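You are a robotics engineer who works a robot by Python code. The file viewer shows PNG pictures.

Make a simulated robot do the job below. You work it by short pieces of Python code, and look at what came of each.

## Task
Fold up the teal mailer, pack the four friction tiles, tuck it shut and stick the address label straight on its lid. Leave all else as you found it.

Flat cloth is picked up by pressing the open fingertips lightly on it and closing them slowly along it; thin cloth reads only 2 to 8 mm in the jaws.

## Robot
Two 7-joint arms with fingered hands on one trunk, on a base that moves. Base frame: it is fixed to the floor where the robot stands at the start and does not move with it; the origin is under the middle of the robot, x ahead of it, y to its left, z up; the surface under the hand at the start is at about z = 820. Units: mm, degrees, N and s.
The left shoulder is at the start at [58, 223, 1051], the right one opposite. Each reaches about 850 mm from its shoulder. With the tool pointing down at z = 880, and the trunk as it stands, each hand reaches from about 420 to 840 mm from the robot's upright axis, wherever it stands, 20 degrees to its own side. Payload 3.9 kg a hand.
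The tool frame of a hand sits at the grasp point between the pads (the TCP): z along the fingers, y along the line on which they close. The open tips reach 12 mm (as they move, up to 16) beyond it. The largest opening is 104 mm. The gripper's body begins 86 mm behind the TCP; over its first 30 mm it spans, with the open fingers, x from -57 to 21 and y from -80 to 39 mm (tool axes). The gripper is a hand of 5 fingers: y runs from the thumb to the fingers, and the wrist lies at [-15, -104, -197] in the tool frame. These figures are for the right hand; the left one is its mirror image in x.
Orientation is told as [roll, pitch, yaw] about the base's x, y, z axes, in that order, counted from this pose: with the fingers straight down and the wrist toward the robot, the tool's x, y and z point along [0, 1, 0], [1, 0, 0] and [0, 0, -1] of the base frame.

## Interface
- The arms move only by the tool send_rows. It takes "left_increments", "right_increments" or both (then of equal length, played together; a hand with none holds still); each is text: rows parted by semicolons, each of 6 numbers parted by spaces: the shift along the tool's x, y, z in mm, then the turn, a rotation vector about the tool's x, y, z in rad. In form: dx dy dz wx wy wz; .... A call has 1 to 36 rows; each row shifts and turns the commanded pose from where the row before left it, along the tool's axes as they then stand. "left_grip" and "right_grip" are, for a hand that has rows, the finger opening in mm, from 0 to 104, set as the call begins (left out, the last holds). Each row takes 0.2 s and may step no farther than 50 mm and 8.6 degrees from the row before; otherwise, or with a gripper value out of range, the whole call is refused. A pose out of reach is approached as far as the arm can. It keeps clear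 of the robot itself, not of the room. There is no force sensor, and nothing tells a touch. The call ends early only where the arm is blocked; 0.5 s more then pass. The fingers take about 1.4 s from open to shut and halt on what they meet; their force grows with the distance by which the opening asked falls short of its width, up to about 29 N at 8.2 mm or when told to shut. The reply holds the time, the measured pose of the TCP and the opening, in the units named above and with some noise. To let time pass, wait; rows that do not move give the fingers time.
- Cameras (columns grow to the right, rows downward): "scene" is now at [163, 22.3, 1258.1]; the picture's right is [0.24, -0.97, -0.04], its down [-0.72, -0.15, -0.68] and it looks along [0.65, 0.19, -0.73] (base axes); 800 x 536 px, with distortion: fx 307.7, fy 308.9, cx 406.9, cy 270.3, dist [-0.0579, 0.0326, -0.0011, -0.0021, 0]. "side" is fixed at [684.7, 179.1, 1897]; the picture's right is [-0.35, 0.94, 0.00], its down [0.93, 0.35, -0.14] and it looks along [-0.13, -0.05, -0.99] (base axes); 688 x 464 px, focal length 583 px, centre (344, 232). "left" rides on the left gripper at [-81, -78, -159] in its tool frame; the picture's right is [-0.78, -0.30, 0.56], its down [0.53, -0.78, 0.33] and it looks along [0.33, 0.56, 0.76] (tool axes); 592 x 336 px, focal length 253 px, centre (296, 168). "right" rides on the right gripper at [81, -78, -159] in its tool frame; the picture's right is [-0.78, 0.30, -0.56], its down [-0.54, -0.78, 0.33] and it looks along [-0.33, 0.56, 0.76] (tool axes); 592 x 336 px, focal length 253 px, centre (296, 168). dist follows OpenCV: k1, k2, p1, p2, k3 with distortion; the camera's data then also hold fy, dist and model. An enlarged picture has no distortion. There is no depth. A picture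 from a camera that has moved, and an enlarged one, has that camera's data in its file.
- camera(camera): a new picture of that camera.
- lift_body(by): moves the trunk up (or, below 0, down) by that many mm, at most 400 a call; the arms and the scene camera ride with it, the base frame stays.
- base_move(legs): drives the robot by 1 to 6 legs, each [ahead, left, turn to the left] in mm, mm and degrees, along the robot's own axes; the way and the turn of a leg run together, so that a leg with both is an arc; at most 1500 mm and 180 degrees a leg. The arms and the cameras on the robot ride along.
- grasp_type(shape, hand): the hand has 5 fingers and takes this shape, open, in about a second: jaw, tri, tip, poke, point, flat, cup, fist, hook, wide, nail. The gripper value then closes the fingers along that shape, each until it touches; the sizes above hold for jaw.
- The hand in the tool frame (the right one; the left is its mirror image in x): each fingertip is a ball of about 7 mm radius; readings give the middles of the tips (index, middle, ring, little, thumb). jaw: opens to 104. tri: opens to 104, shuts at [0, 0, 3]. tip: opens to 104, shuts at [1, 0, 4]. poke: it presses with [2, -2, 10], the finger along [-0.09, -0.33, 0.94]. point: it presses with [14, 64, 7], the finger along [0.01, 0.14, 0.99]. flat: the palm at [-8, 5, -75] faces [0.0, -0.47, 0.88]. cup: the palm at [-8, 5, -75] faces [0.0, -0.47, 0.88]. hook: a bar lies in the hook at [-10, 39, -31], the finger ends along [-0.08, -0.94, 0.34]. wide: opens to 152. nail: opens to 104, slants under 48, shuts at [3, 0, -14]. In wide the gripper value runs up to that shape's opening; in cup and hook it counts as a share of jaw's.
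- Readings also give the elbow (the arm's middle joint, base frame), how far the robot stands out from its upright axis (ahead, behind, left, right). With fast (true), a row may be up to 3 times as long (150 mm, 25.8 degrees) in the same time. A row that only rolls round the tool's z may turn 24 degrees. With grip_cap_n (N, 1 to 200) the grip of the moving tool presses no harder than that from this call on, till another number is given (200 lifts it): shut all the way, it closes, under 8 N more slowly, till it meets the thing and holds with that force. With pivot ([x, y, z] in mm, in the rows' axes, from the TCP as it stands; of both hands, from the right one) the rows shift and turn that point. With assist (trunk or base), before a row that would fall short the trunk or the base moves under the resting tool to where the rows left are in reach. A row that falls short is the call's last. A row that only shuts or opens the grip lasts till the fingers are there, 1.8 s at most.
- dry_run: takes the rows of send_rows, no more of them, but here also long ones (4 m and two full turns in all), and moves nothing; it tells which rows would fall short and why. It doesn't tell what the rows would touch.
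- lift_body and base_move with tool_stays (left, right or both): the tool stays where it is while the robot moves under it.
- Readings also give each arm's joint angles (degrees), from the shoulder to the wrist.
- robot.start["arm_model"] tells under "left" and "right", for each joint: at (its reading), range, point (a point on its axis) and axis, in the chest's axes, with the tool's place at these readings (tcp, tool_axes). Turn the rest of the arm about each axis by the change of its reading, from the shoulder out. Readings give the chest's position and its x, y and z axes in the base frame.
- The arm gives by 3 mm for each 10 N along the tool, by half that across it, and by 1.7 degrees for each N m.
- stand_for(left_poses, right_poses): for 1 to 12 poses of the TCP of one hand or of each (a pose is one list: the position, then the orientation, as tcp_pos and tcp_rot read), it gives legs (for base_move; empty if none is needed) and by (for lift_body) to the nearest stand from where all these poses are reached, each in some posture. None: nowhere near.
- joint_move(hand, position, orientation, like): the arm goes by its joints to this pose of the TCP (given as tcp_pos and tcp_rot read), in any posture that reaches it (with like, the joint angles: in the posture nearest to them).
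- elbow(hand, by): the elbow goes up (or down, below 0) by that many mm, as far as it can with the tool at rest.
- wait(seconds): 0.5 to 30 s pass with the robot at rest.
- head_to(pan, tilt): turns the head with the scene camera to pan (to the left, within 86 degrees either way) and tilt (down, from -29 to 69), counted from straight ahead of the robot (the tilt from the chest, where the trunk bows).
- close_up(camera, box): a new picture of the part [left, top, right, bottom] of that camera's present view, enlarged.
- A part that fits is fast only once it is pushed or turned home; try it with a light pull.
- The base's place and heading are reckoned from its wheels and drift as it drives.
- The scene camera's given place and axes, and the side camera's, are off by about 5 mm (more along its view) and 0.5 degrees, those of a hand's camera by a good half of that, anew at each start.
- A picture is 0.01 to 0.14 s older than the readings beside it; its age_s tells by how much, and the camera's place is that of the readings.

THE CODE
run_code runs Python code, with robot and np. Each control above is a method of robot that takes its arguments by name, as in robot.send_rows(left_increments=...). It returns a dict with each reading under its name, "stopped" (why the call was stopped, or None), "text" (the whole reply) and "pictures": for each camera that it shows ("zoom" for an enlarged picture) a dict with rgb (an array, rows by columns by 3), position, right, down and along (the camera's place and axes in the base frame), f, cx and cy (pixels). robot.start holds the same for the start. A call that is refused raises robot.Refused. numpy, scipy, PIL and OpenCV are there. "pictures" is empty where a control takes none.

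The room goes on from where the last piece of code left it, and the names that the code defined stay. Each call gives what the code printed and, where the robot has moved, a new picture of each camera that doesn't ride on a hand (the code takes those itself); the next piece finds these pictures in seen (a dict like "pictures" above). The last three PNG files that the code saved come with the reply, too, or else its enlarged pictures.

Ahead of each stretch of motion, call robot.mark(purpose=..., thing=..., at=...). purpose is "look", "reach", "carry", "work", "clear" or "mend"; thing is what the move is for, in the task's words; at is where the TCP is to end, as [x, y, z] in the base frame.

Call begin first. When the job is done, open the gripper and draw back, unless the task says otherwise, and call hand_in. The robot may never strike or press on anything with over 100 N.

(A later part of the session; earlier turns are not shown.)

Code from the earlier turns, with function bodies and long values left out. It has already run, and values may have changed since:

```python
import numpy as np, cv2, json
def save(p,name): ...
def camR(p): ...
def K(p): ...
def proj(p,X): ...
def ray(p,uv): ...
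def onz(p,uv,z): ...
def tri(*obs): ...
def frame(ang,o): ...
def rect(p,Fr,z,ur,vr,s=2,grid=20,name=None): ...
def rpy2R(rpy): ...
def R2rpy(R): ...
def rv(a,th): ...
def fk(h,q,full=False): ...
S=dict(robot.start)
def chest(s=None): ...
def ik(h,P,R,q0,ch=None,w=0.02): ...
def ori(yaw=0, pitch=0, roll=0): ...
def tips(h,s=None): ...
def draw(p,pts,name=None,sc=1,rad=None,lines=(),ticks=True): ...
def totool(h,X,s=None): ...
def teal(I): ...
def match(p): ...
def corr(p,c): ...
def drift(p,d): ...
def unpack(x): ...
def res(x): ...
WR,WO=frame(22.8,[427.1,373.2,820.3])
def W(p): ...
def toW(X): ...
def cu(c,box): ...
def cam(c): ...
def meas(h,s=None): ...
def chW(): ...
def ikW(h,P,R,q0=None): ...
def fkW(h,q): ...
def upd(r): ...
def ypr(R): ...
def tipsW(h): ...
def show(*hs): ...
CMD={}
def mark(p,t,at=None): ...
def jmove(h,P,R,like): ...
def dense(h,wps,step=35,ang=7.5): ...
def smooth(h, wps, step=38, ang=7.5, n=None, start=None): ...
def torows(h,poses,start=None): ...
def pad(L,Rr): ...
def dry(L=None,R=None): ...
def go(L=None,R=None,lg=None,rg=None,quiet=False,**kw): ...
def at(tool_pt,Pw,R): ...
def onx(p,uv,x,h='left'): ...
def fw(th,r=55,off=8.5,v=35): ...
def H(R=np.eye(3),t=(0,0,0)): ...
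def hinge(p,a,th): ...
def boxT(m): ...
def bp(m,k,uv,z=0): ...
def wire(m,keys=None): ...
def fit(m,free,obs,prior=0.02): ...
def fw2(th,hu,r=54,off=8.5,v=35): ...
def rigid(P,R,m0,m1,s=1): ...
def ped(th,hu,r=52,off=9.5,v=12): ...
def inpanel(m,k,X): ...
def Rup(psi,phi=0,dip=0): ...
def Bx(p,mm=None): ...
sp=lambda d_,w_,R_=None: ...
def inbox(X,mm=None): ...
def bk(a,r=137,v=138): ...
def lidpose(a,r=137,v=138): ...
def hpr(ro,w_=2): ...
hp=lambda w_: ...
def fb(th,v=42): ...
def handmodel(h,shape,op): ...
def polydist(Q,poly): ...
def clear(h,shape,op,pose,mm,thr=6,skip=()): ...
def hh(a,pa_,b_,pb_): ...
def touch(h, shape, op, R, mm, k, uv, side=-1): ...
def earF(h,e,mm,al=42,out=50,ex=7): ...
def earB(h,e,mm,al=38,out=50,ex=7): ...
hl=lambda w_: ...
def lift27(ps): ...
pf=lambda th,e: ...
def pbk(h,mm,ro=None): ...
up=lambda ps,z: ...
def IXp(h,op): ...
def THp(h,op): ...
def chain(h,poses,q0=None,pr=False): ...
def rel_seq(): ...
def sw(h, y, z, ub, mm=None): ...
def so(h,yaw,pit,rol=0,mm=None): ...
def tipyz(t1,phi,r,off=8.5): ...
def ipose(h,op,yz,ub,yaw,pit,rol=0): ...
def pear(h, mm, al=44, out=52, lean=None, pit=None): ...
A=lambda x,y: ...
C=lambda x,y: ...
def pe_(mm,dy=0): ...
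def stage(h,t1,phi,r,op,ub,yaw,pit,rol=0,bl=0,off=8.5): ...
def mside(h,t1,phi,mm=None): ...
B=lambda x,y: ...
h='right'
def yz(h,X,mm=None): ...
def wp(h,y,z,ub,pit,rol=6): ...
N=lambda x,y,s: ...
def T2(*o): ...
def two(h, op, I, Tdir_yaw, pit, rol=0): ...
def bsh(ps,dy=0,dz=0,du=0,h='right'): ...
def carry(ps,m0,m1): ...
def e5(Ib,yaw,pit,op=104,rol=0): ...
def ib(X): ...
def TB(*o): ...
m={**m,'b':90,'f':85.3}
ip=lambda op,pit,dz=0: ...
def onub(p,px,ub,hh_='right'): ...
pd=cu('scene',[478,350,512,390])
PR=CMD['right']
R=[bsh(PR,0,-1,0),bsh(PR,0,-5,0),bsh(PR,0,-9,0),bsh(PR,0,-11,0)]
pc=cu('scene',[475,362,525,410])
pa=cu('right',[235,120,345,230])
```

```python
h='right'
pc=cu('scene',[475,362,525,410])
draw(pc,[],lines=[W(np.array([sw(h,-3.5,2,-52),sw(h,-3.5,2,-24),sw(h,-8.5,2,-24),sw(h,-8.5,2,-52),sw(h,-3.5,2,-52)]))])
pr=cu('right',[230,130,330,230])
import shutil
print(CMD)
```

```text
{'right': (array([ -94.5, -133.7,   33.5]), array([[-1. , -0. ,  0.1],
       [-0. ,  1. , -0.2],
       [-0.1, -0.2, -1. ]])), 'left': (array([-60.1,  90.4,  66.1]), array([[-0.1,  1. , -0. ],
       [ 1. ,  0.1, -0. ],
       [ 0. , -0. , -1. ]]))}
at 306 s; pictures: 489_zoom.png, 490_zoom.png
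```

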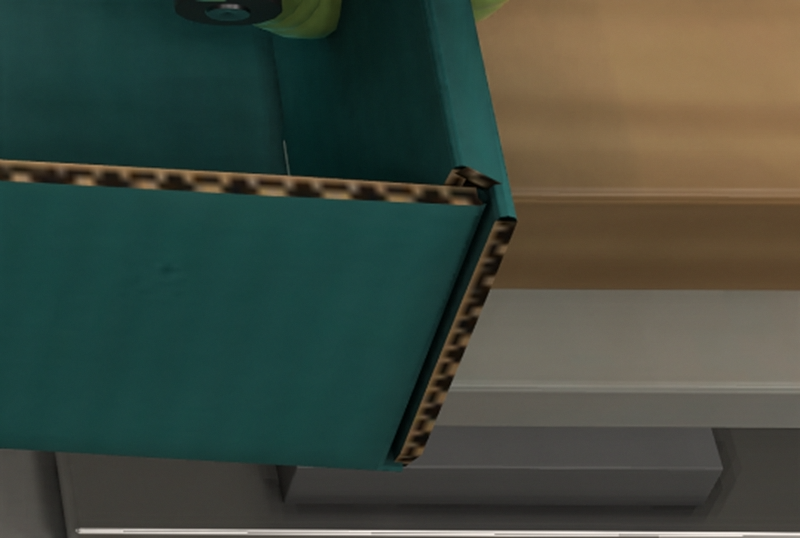

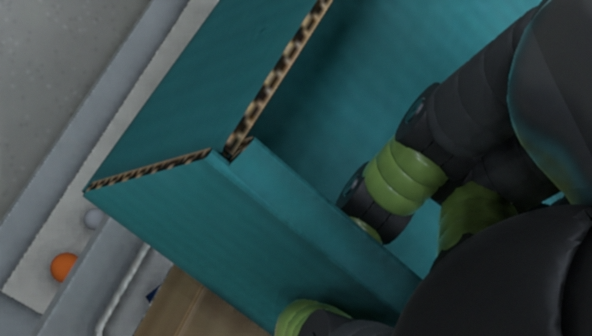

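```python
p0=CMD['right']
R=[bsh(p0,0,-2*i) for i in (1,2,3)]+[bsh(p0,0,-6)]
mark('work','mailer right side wall tabs',R[-1][0])
r=go(None,R,grip_cap_n=13)
pc=cu('scene',[475,362,525,410])
pr=cu('right',[230,130,330,230])
```

```text
right P[ -94.4 -131.6   37. ] ypr[91.  -8.8 -6.5] open 15.0 q[ 121   49 -113  116  110  -50  -34] err[0.2 2.  9.5] [ 0.2 -0.5  0.1]
    tips I [ -96.4 -124.6   34.9] M [ -93.3 -124.2   96.4] R [ -77.3 -124.8  105.6] L [ -66.3 -124.6  111.4] T [ -95.1 -144.    36.4]
at 307 s; pictures: scene, side, 492_zoom.png, 493_zoom.png
```

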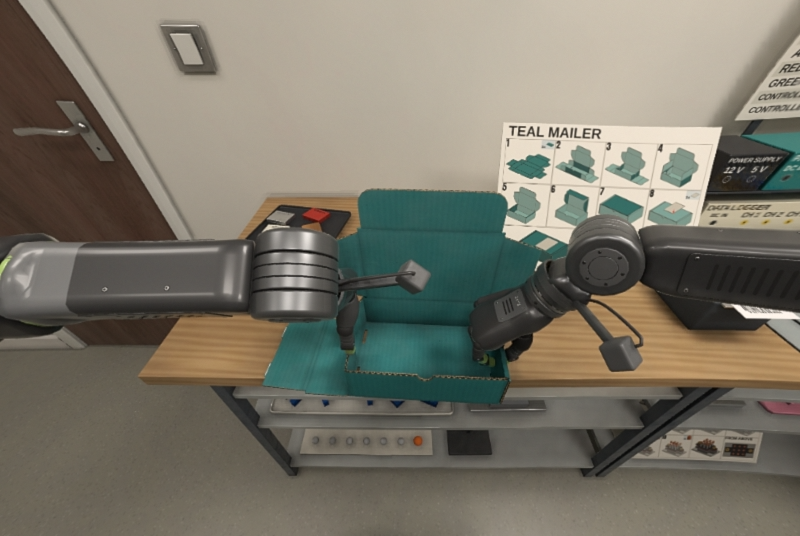

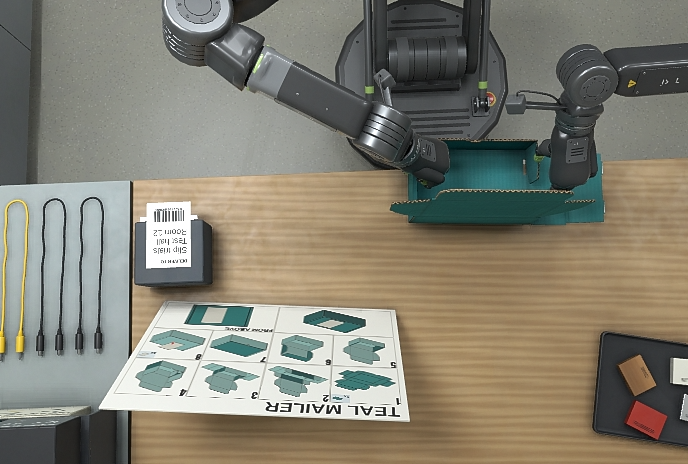

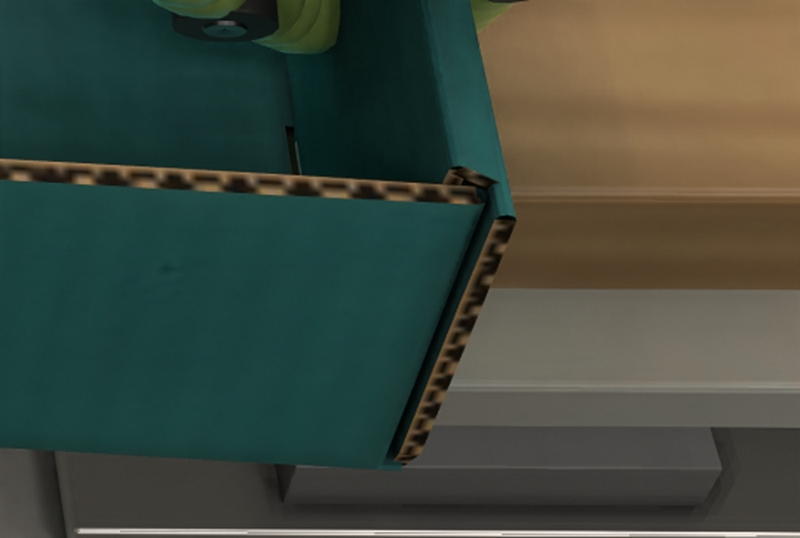

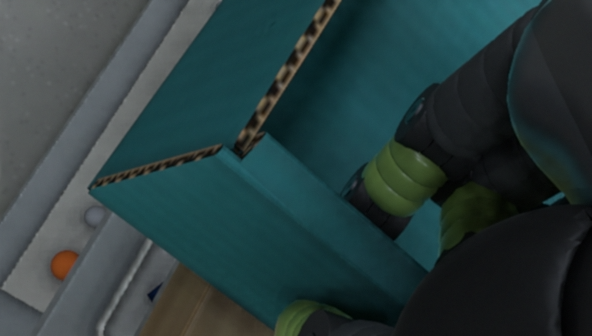

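```python
pc=cu('scene',[483,366,507,382])
draw(pc,[],'a.png',lines=[W(np.array([sw(h,-3.5,2,-52),sw(h,-3.5,2,-24),sw(h,-8.5,2,-24),sw(h,-8.5,2,-52),sw(h,-3.5,2,-52)]))])
pl=cam('left')
draw(pl,[],'b.png',sc=1.5,lines=[W(np.array([sw(h,-3.5,2,s*52),sw(h,-3.5,2,s*24),sw(h,-8.5,2,s*24),sw(h,-8.5,2,s*52),sw(h,-3.5,2,s*52)])) for s in (1,-1)])
ps=cu('side',[400,135,460,225])
draw(ps,[],'c.png',lines=[W(np.array([sw(h,-3.5,2,s*52),sw(h,-3.5,2,s*24),sw(h,-8.5,2,s*24),sw(h,-8.5,2,s*52),sw(h,-3.5,2,s*52)])) for s in (1,-1)])
```

```text
at 307 s; pictures: a.png, b.png, c.png
```

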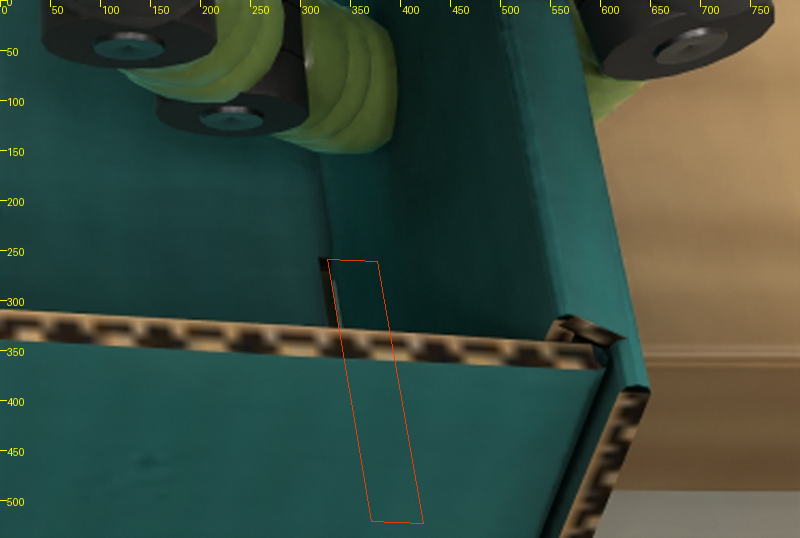

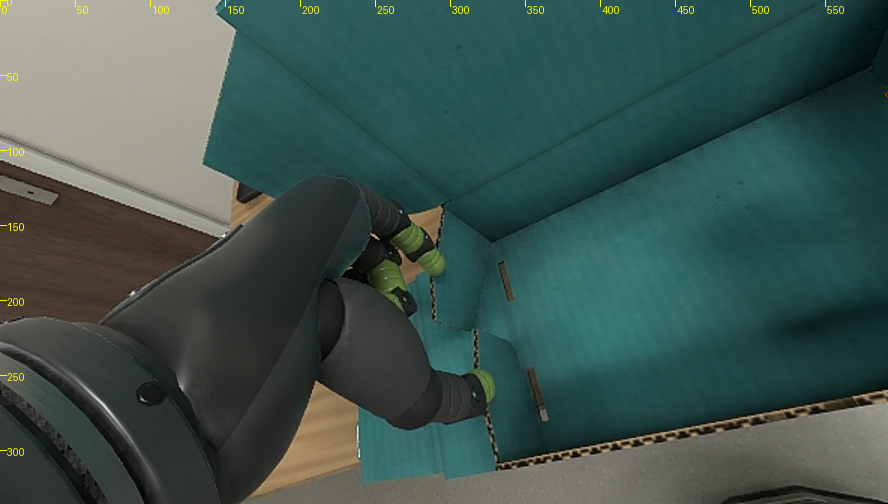

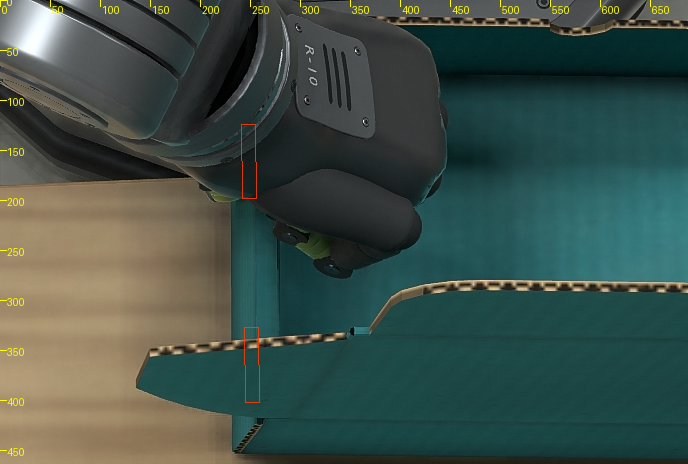

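```python
p0=CMD['right']
R=[bsh(p0,0,-2*i) for i in (1,2,3)]+[bsh(p0,0,-6)]
mark('work','mailer right side wall tabs',R[-1][0])
r=go(None,R,grip_cap_n=13)
pc=cu('scene',[483,366,507,382])
pr=cu('right',[230,130,330,230])
```

```text
right P[ -94.8 -129.5   33.2] ypr[90.9 -8.9 -6.7] open 14.3 q[ 123   48 -115  116  111  -49  -35] err[-0.2  4.2 11.7] [ 0.1 -0.7  0. ]
    tips I [ -97.3 -124.3   30.5] M [ -93.1 -121.5   95.5] R [ -77.9 -122.6  101.9] L [ -66.9 -122.3  107.7] T [ -95.1 -142.3   32.1]
at 308 s; pictures: scene, side, 499_zoom.png, 500_zoom.png
```

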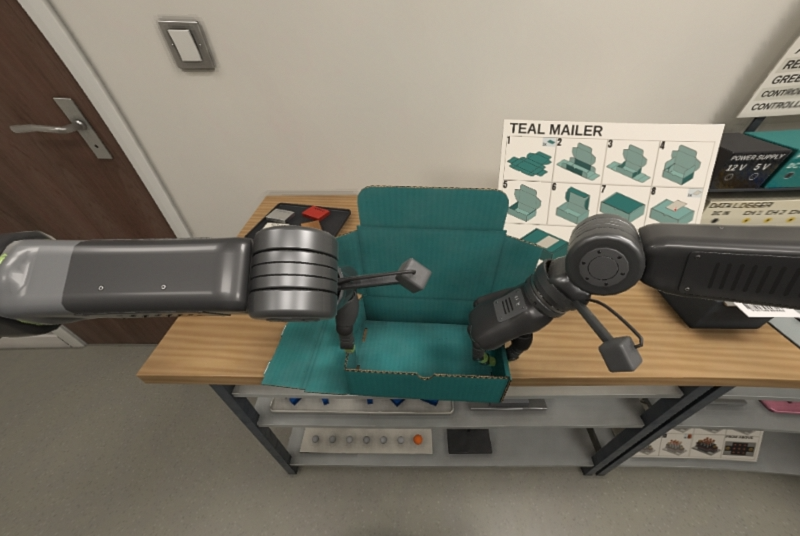

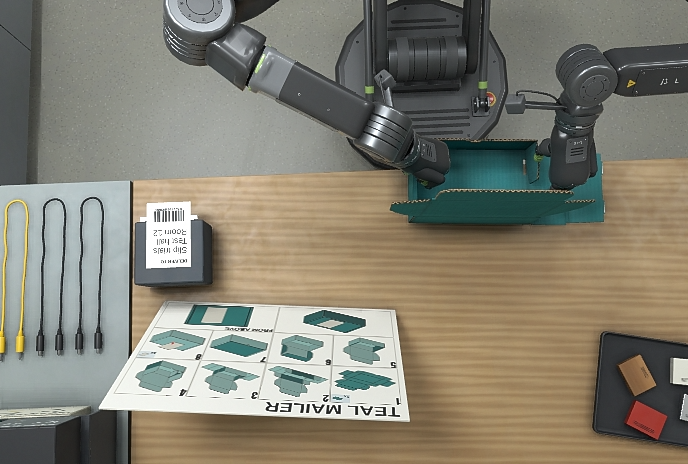

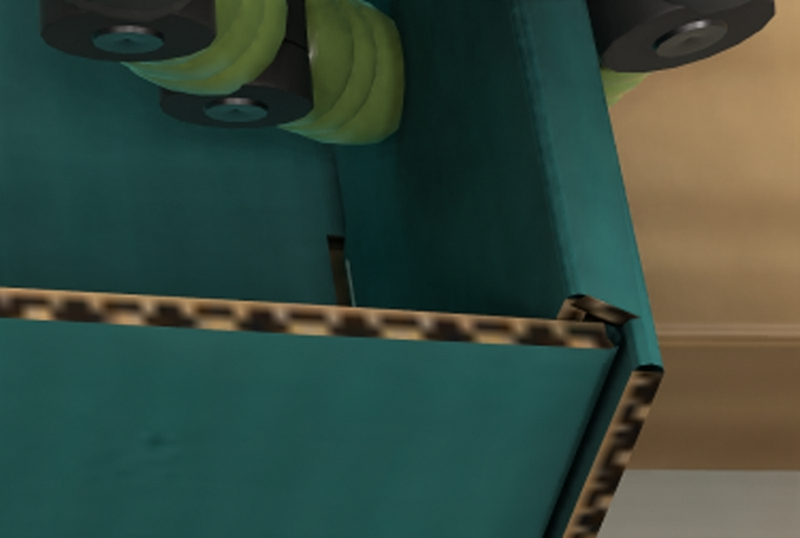

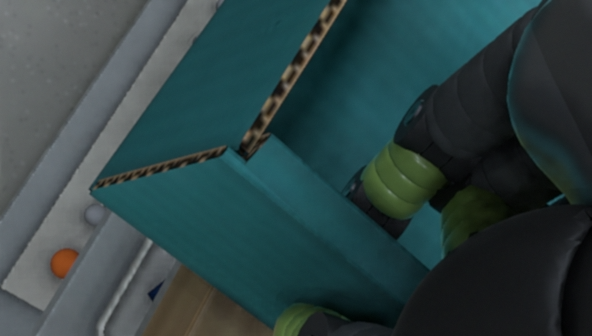

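```python
pr=cu('right',[255,160,290,185])
ps=cu('side',[405,190,441,228])
pc=cu('scene',[495,372,513,386])
```

```text
at 308 s; pictures: 502_zoom.png, 503_zoom.png, 504_zoom.png
```

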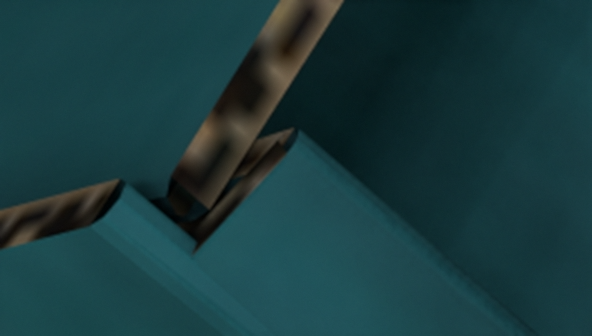

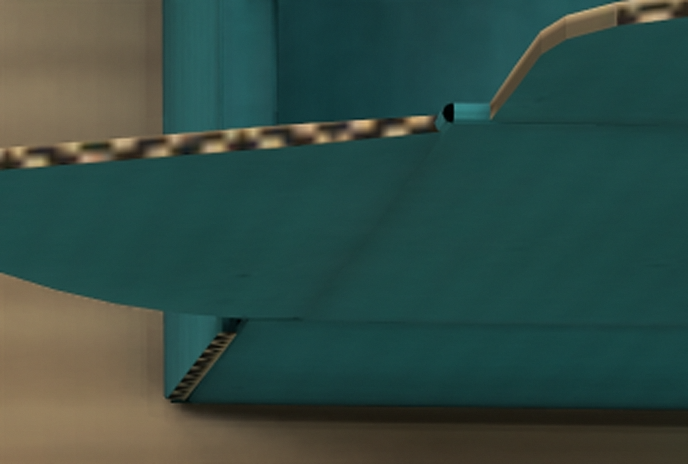

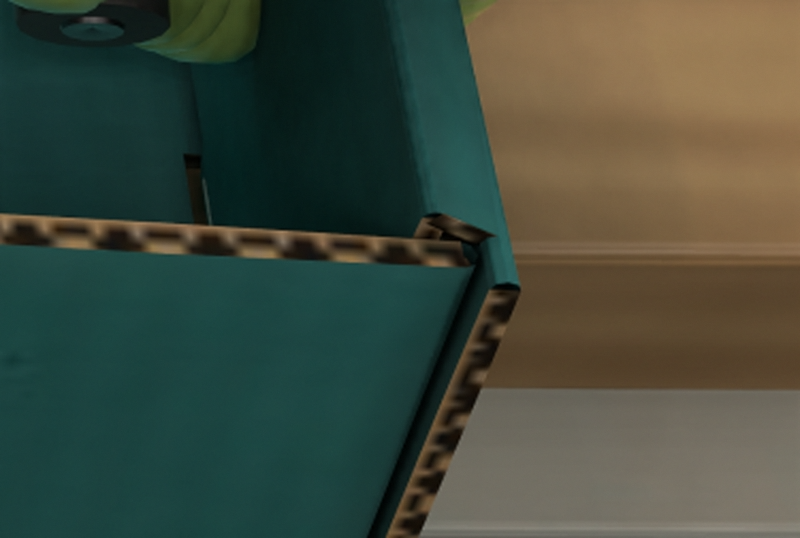

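```python
p0=CMD['right']
R=[bsh(p0,0.5*i,-2*i) for i in (1,2,3)]+[bsh(p0,1.5,-6)]
mark('work','mailer right side wall tabs',R[-1][0])
r=go(None,R,grip_cap_n=7)
pc=cu('scene',[483,364,513,386])
pr=cu('right',[230,130,330,230])
```

```text
right P[ -93.6 -129.2   29.8] ypr[91.  -9.6 -7. ] open 13.9 q[ 122   48 -116  116  110  -49  -34] err[ 1.   5.9 14.3] [-0.6 -1.   0.2]
    tips I [ -95.6 -122.3   26.6] M [ -92.2 -121.    93.9] R [ -77.1 -121.5   98.5] L [ -66.1 -121.1  104.4] T [ -92.9 -143.2   28.8]
at 309 s; pictures: scene, side, 506_zoom.png, 507_zoom.png
```

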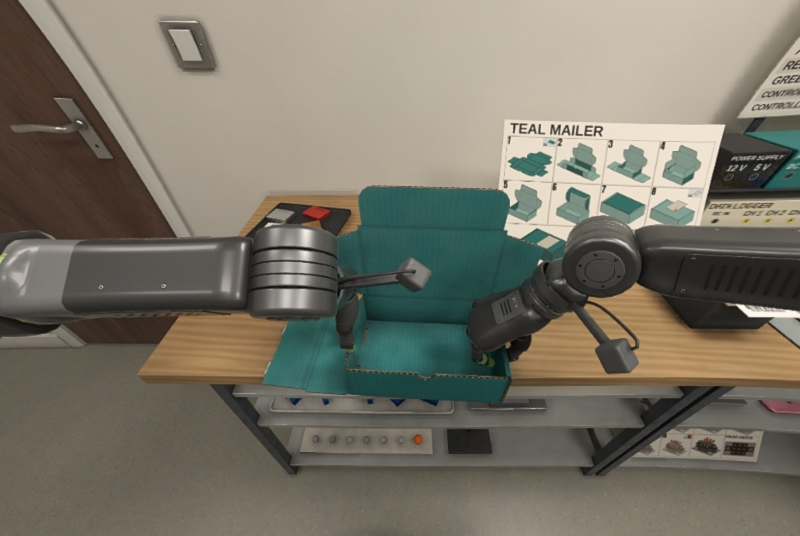

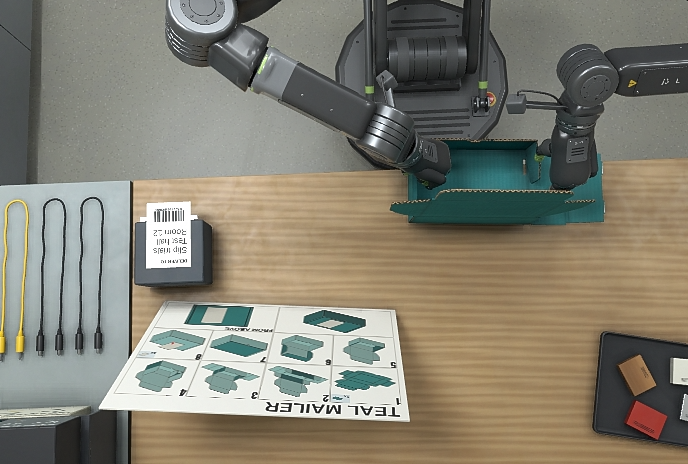

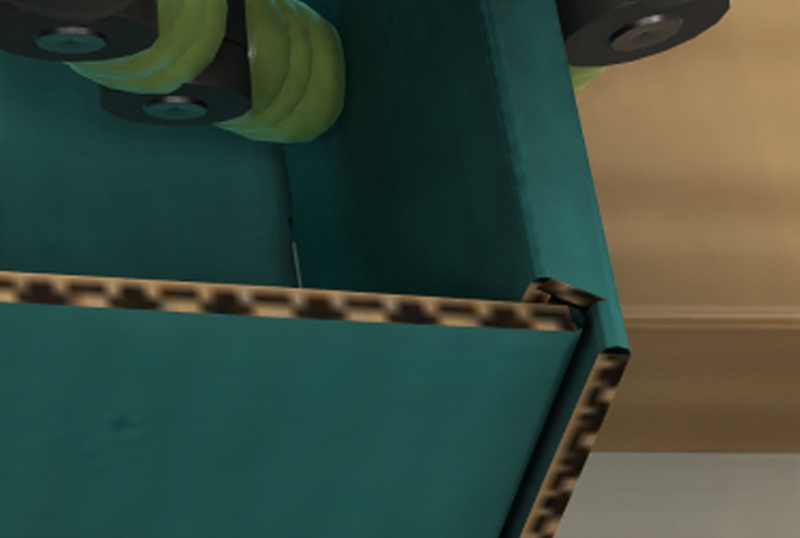

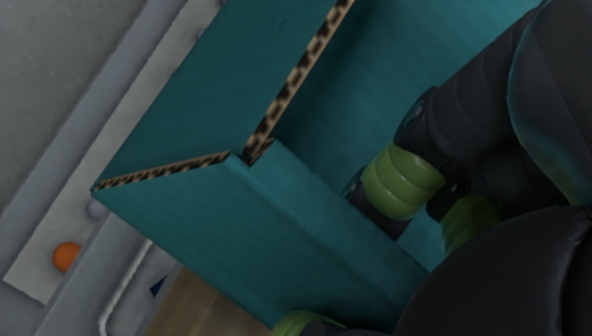

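```python
pr=cu('right',[270,170,370,270])
pl=cu('left',[500,0,592,120])
ps=cu('scene',[465,325,535,385])
```

```text
at 309 s; pictures: 509_zoom.png, 510_zoom.png, 511_zoom.png
```

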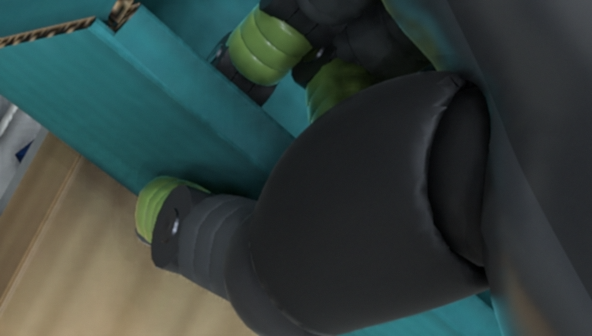

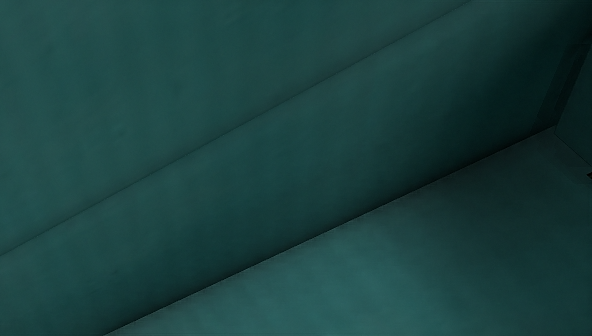

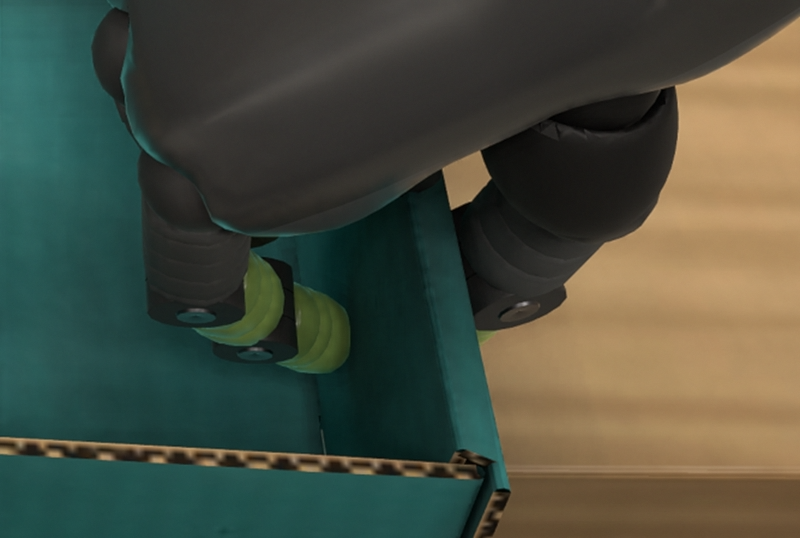

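```python
h='right'
p0=CMD['right']; print(yz(h,p0[0]), ib(p0[0]))
def wq(y,z,pit,ub=-23,rol=6,yaw=92): return (sw(h,y,z,ub),so(h,yaw,pit,rol))
A=[wq(-3.5,22,-9),wq(-4.5,28,-9),wq(-5,29,-9),wq(-5,29,-9),wq(-5,29,-9)]
B=[wq(-5,38,-9),wq(-5,47,-6),wq(-5,50,1),wq(-4.5,49,8),wq(-4,46,10)]
print(dry(None,A+B))
mark('mend','mailer right side wall tabs',B[-1][0])
r=go(None,A+B,rg=25,grip_cap_n=7)
pc=cu('scene',[465,325,535,385]); pr=cu('right',[230,130,370,270])
```

```text
[ -2.   15.5 -22.6] [ -22.6 -110.5   15.5]
every row is in reach
right fingertips at the last pose, as now bent (base frame): [[387.0, 220.0, 865.0], [399.0, 202.0, 930.0], [414.0, 207.0, 933.0], [426.0, 208.0, 939.0], [397.0, 202.0, 861.0]]
right P[ -94.5 -131.4   47.1] ypr[89.7 10.  -6. ] open 23.6 q[ 114   60 -108  116  124  -42  -52] err[0.4 1.7 1.1] [-0.   0.   0.1]
    tips I [ -95.2 -118.6   48. ] M [ -92.1 -145.2  108.3] R [ -75.9 -148.   112.3] L [ -65.4 -150.4  118.6] T [ -94.  -151.6   40.5]
at 312 s; pictures: scene, side, 514_zoom.png, 515_zoom.png
```

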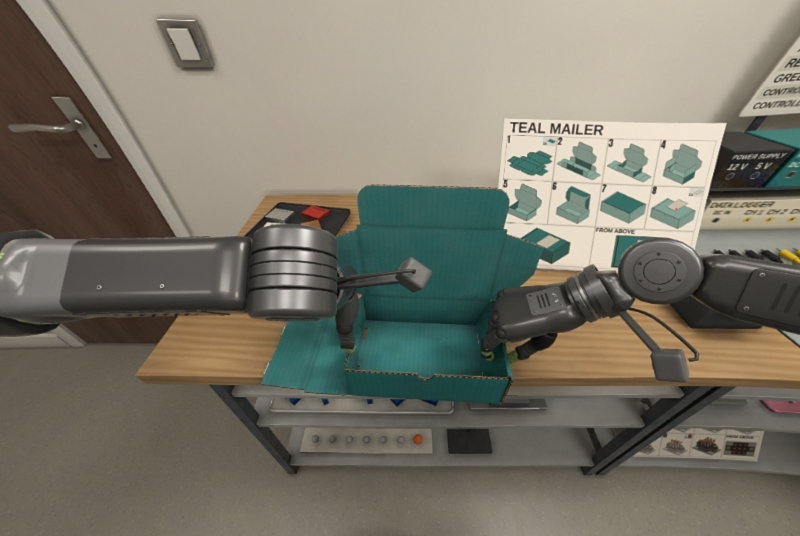

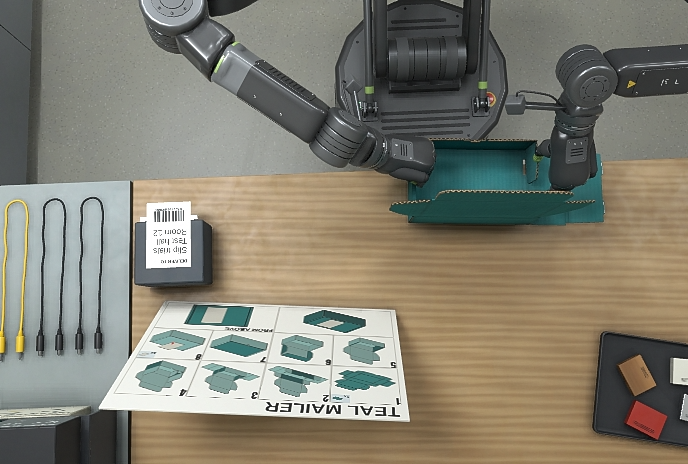

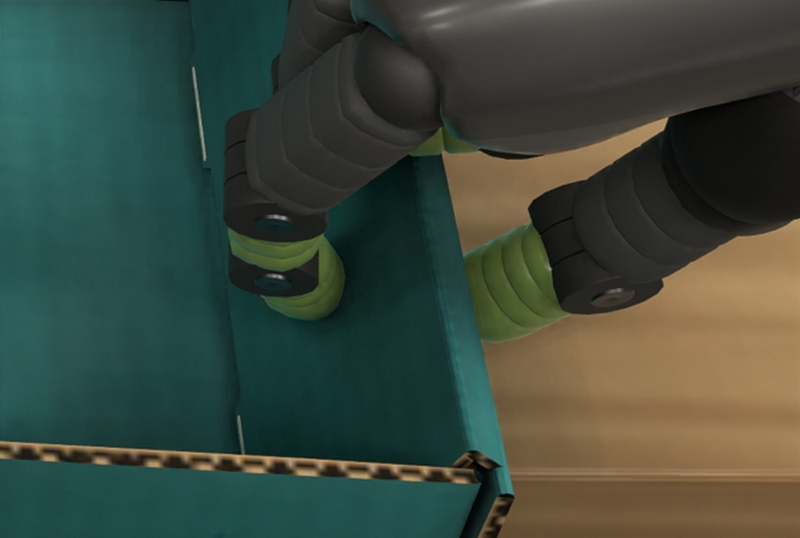

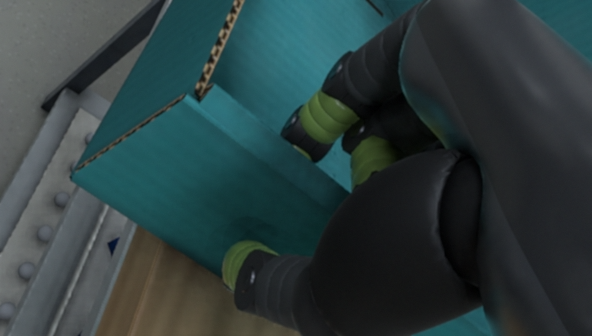

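```python
A=[wq(-3.5,44,10),wq(-3,42,10),wq(-3,42,10),wq(-3,42,10),wq(-3,42,10)]
B=[wq(-3,z,10) for z in (39,36,33,30,27,27)]
mark('work','mailer right side wall tabs',B[-1][0])
r=go(None,A+B,rg=0,grip_cap_n=16)
pc=cu('scene',[465,325,535,385]); pr=cu('right',[230,130,370,270])
```

```text
right P[ -94.1 -134.1   42.2] ypr[89.5 10.1 -6.9] open 15.3 q[ 113   61 -108  116  124  -42  -52] err[ 0.8  0.  15.2] [ 0.1 -0.9 -0.3]
    tips I [ -94.9 -122.8   42.3] M [ -92.1 -144.4  100.9] R [ -76.6 -150.9  107.6] L [ -66.2 -153.4  114.1] T [ -94.4 -141.8   38.9]
at 315 s; pictures: scene, side, 518_zoom.png, 519_zoom.png
```

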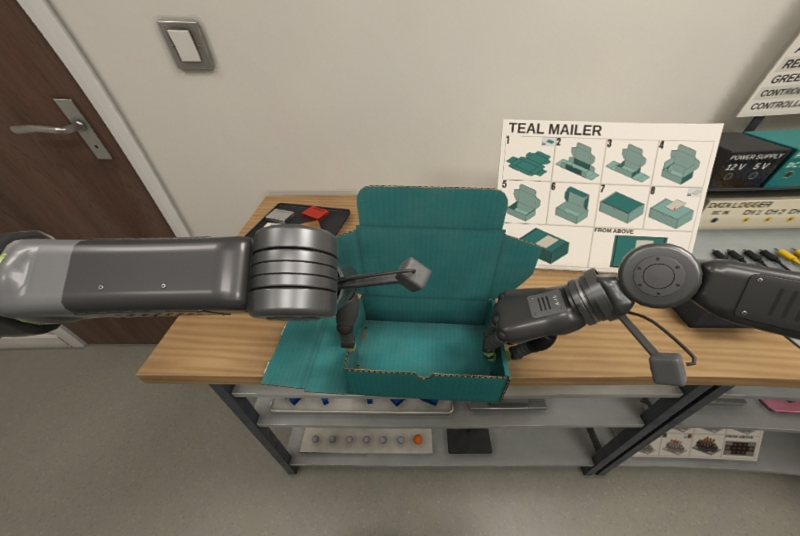

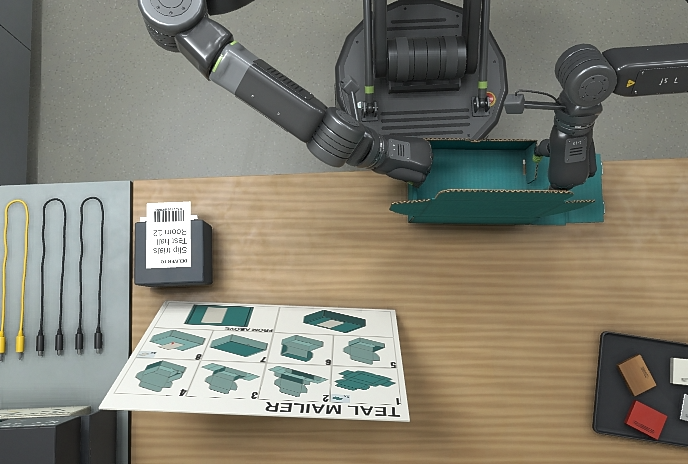

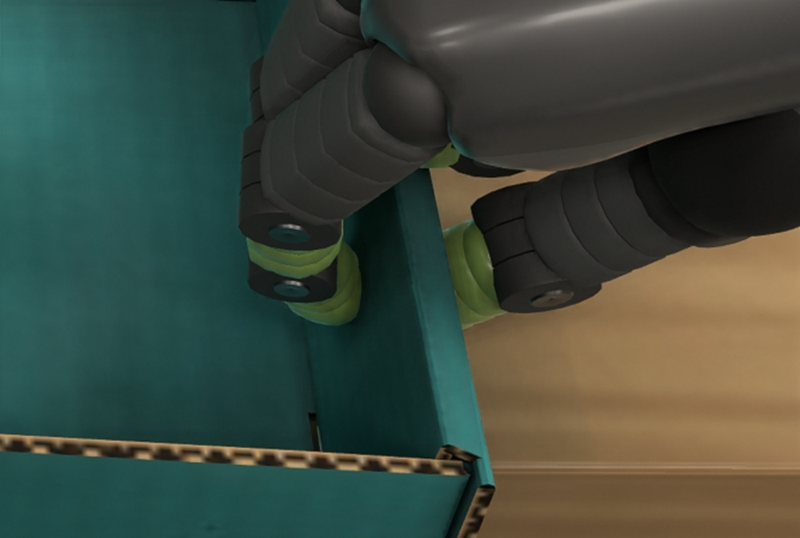

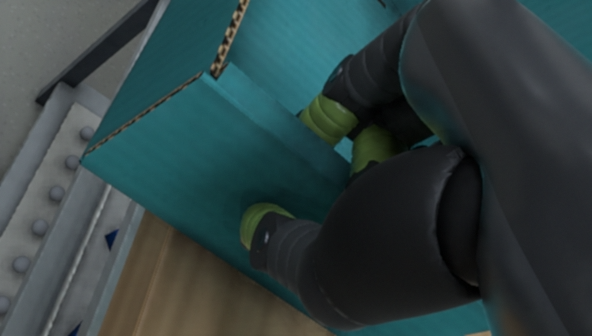

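```python
B=[wq(-3,z,10) for z in (26,24,22,21,21)]
mark('work','mailer right side wall tabs',B[-1][0])
r=go(None,B,grip_cap_n=11)
pc=cu('scene',[483,364,513,386]); pr=cu('right',[230,130,370,270])
```

```text
right P[ -93.5 -134.    40.1] ypr[89.7 10.2 -7.3] open 13.4 q[ 112   61 -108  116  123  -41  -52] err[ 1.4  0.1 19.1] [ 0.2 -1.3 -0.1]
    tips I [ -95.  -123.6   40. ] M [ -92.9 -146.1  100.1] R [ -76.2 -151.2  106.4] L [ -65.8 -153.5  112.6] T [ -93.6 -143.    35.5]
at 316 s; pictures: scene, side, 522_zoom.png, 523_zoom.png
```

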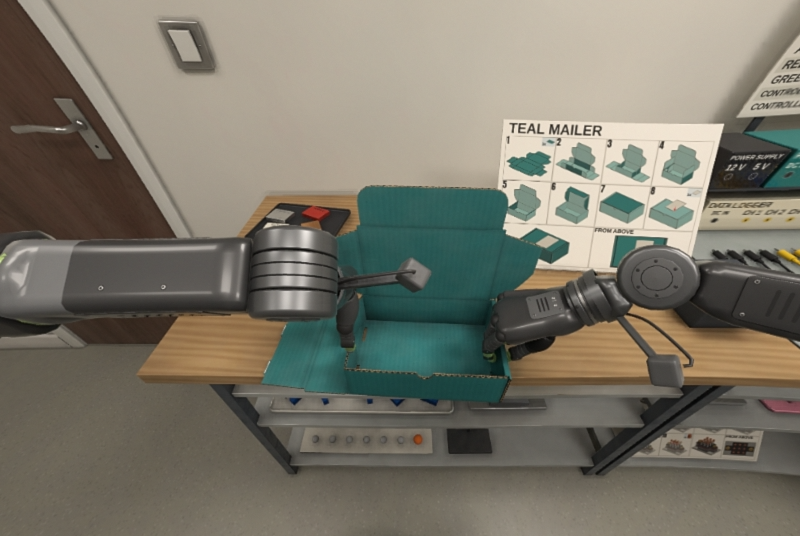

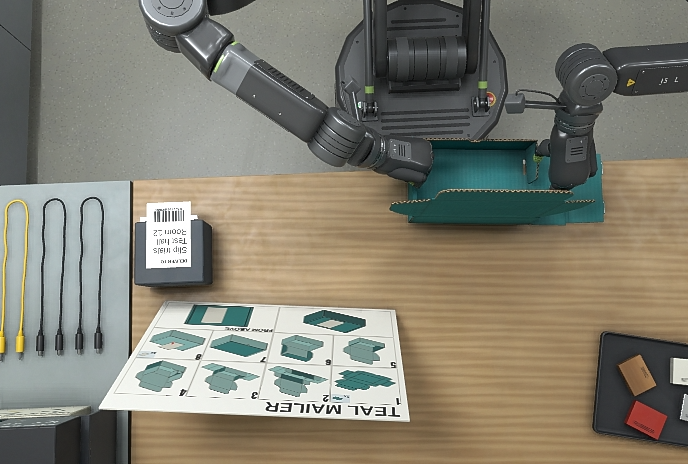

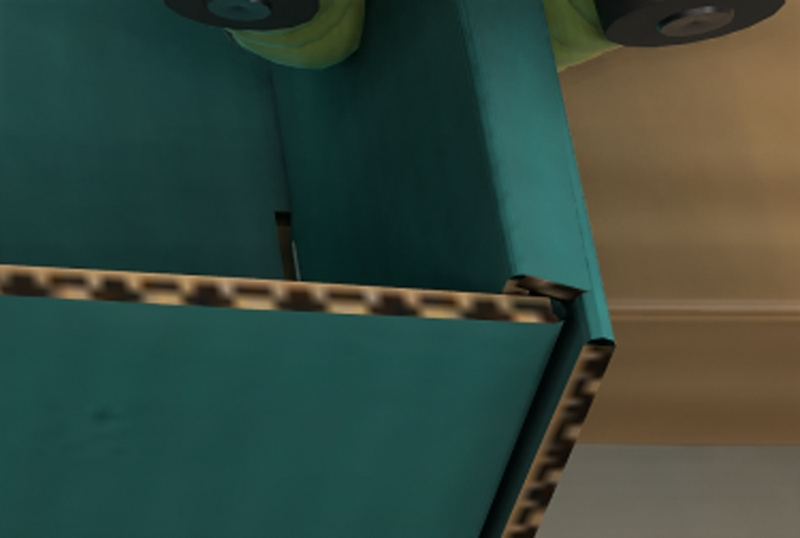

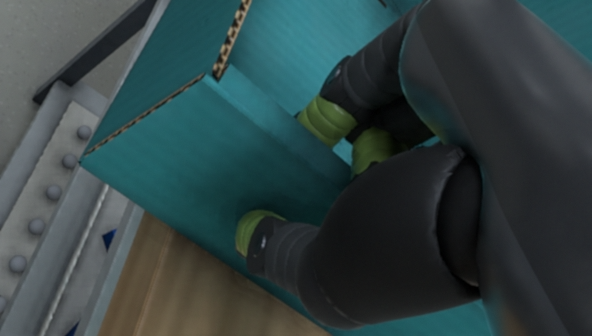

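```python
B=[wq(-3,21,10)]*3
r=go(None,B,grip_cap_n=7)
pc=cu('scene',[483,364,513,386]); pr=cu('right',[240,135,290,175])
```

```text
right P[ -94.  -133.8   40.7] ypr[89.6 10.1 -7.4] open 14.1 q[ 112   61 -108  116  123  -41  -52] err[ 1.   0.3 19.7] [ 0.1 -1.4 -0.2]
    tips I [ -94.8 -123.6   40.1] M [ -93.5 -145.8  100.7] R [ -76.8 -150.9  107.1] L [ -66.4 -153.2  113.2] T [ -93.5 -143.9   36.1]
at 318 s; pictures: scene, side, 526_zoom.png, 527_zoom.png
```

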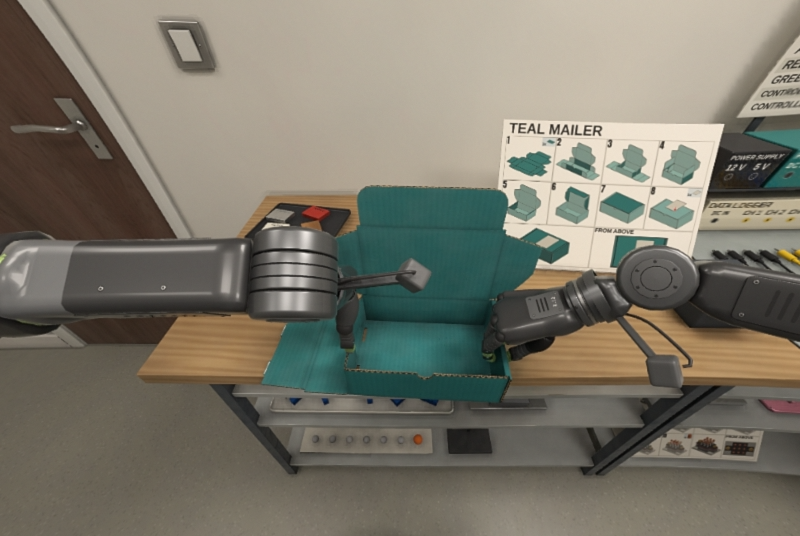

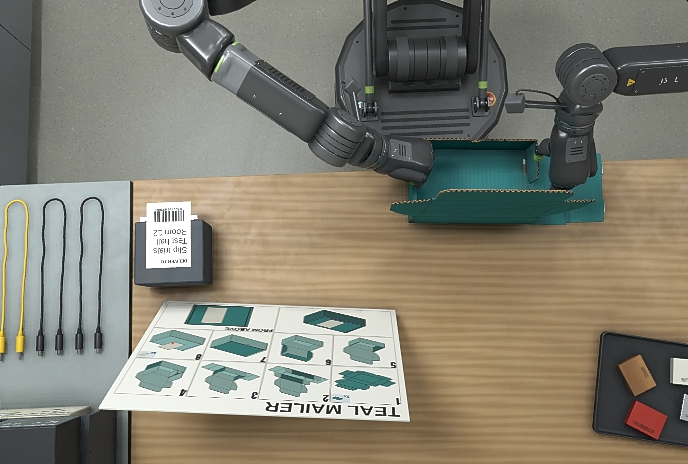

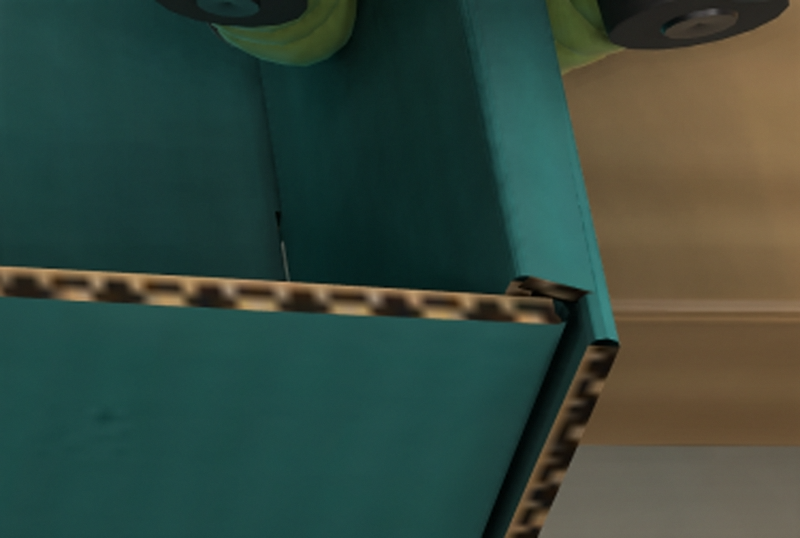

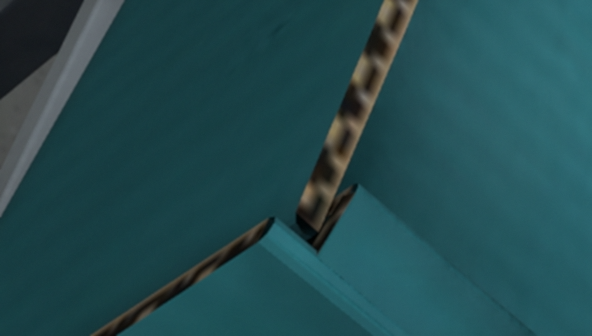

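```python
B=[wq(-3,z,10) for z in (23,24,24,24,24)]
r=go(None,B,rg=30,grip_cap_n=7)
pc=cu('scene',[483,364,513,386]); pr=cu('scene',[465,325,535,385])
```

```text
right P[ -94.2 -134.7   42.6] ypr[89.7 11.2 -7.6] open 29.7 q[ 112   62 -107  117  124  -41  -53] err[ 0.8 -0.6 18.6] [ 1.2 -1.6 -0.2]
    tips I [ -93.9 -112.4   43.2] M [ -93.4 -151.8   94.1] R [ -76.8 -153.5   99.3] L [ -67.3 -156.5  106.8] T [ -94.2 -156.2   35.5]
at 319 s; pictures: scene, side, 530_zoom.png, 531_zoom.png
```

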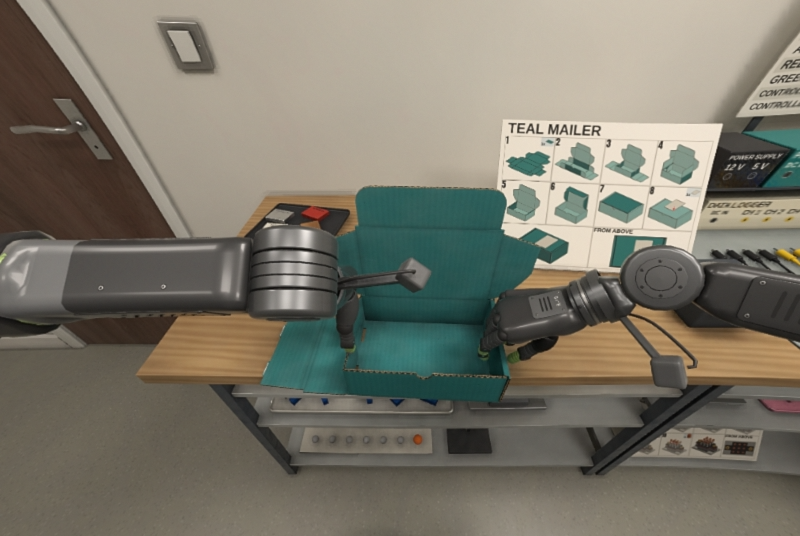

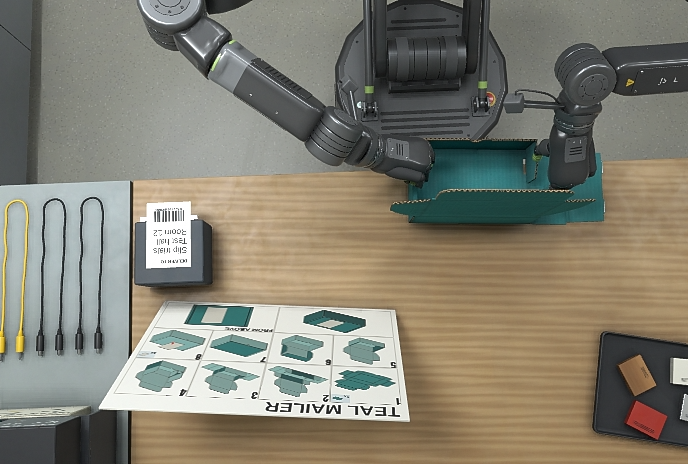

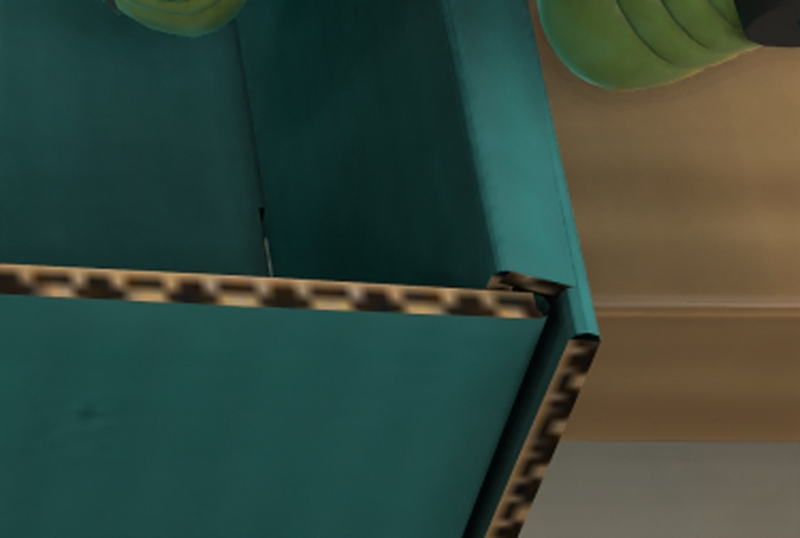

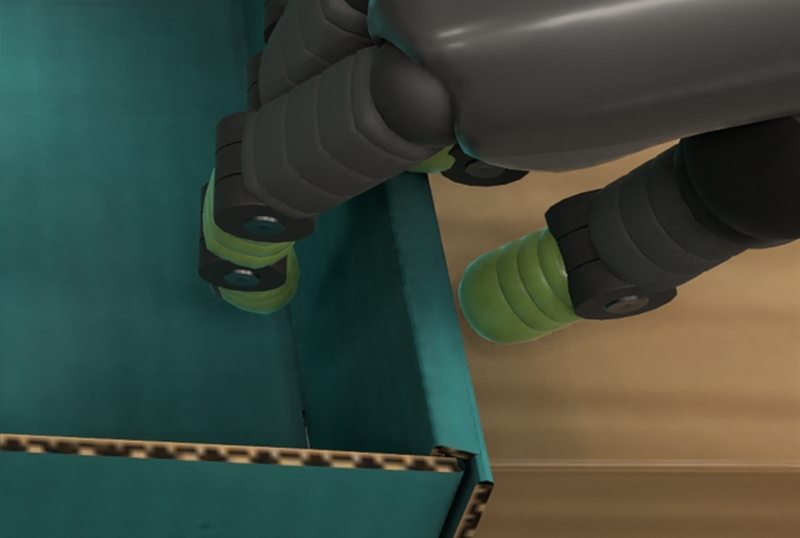

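```python
B=[wq(-3,z,10) for z in (30,36,41,46,51,51)]
mark('work','check right side wall tabs',B[-1][0])
r=go(None,B)
pc=cu('scene',[483,364,513,386]); pr=cu('scene',[465,325,535,385])
```

```text
right P[ -93.  -132.3   52.3] ypr[89.7  9.8 -6.2] open 30.5 q[ 115   61 -108  116  125  -43  -52] err[1.9 1.9 1.3] [-0.2 -0.2  0.1]
    tips I [ -92.8 -110.    52.4] M [ -86.8 -138.8   91.9] R [ -74.9 -149.   108.1] L [ -63.4 -152.   116.3] T [ -93.1 -153.9   45.7]
at 321 s; pictures: scene, side, 534_zoom.png, 535_zoom.png
```

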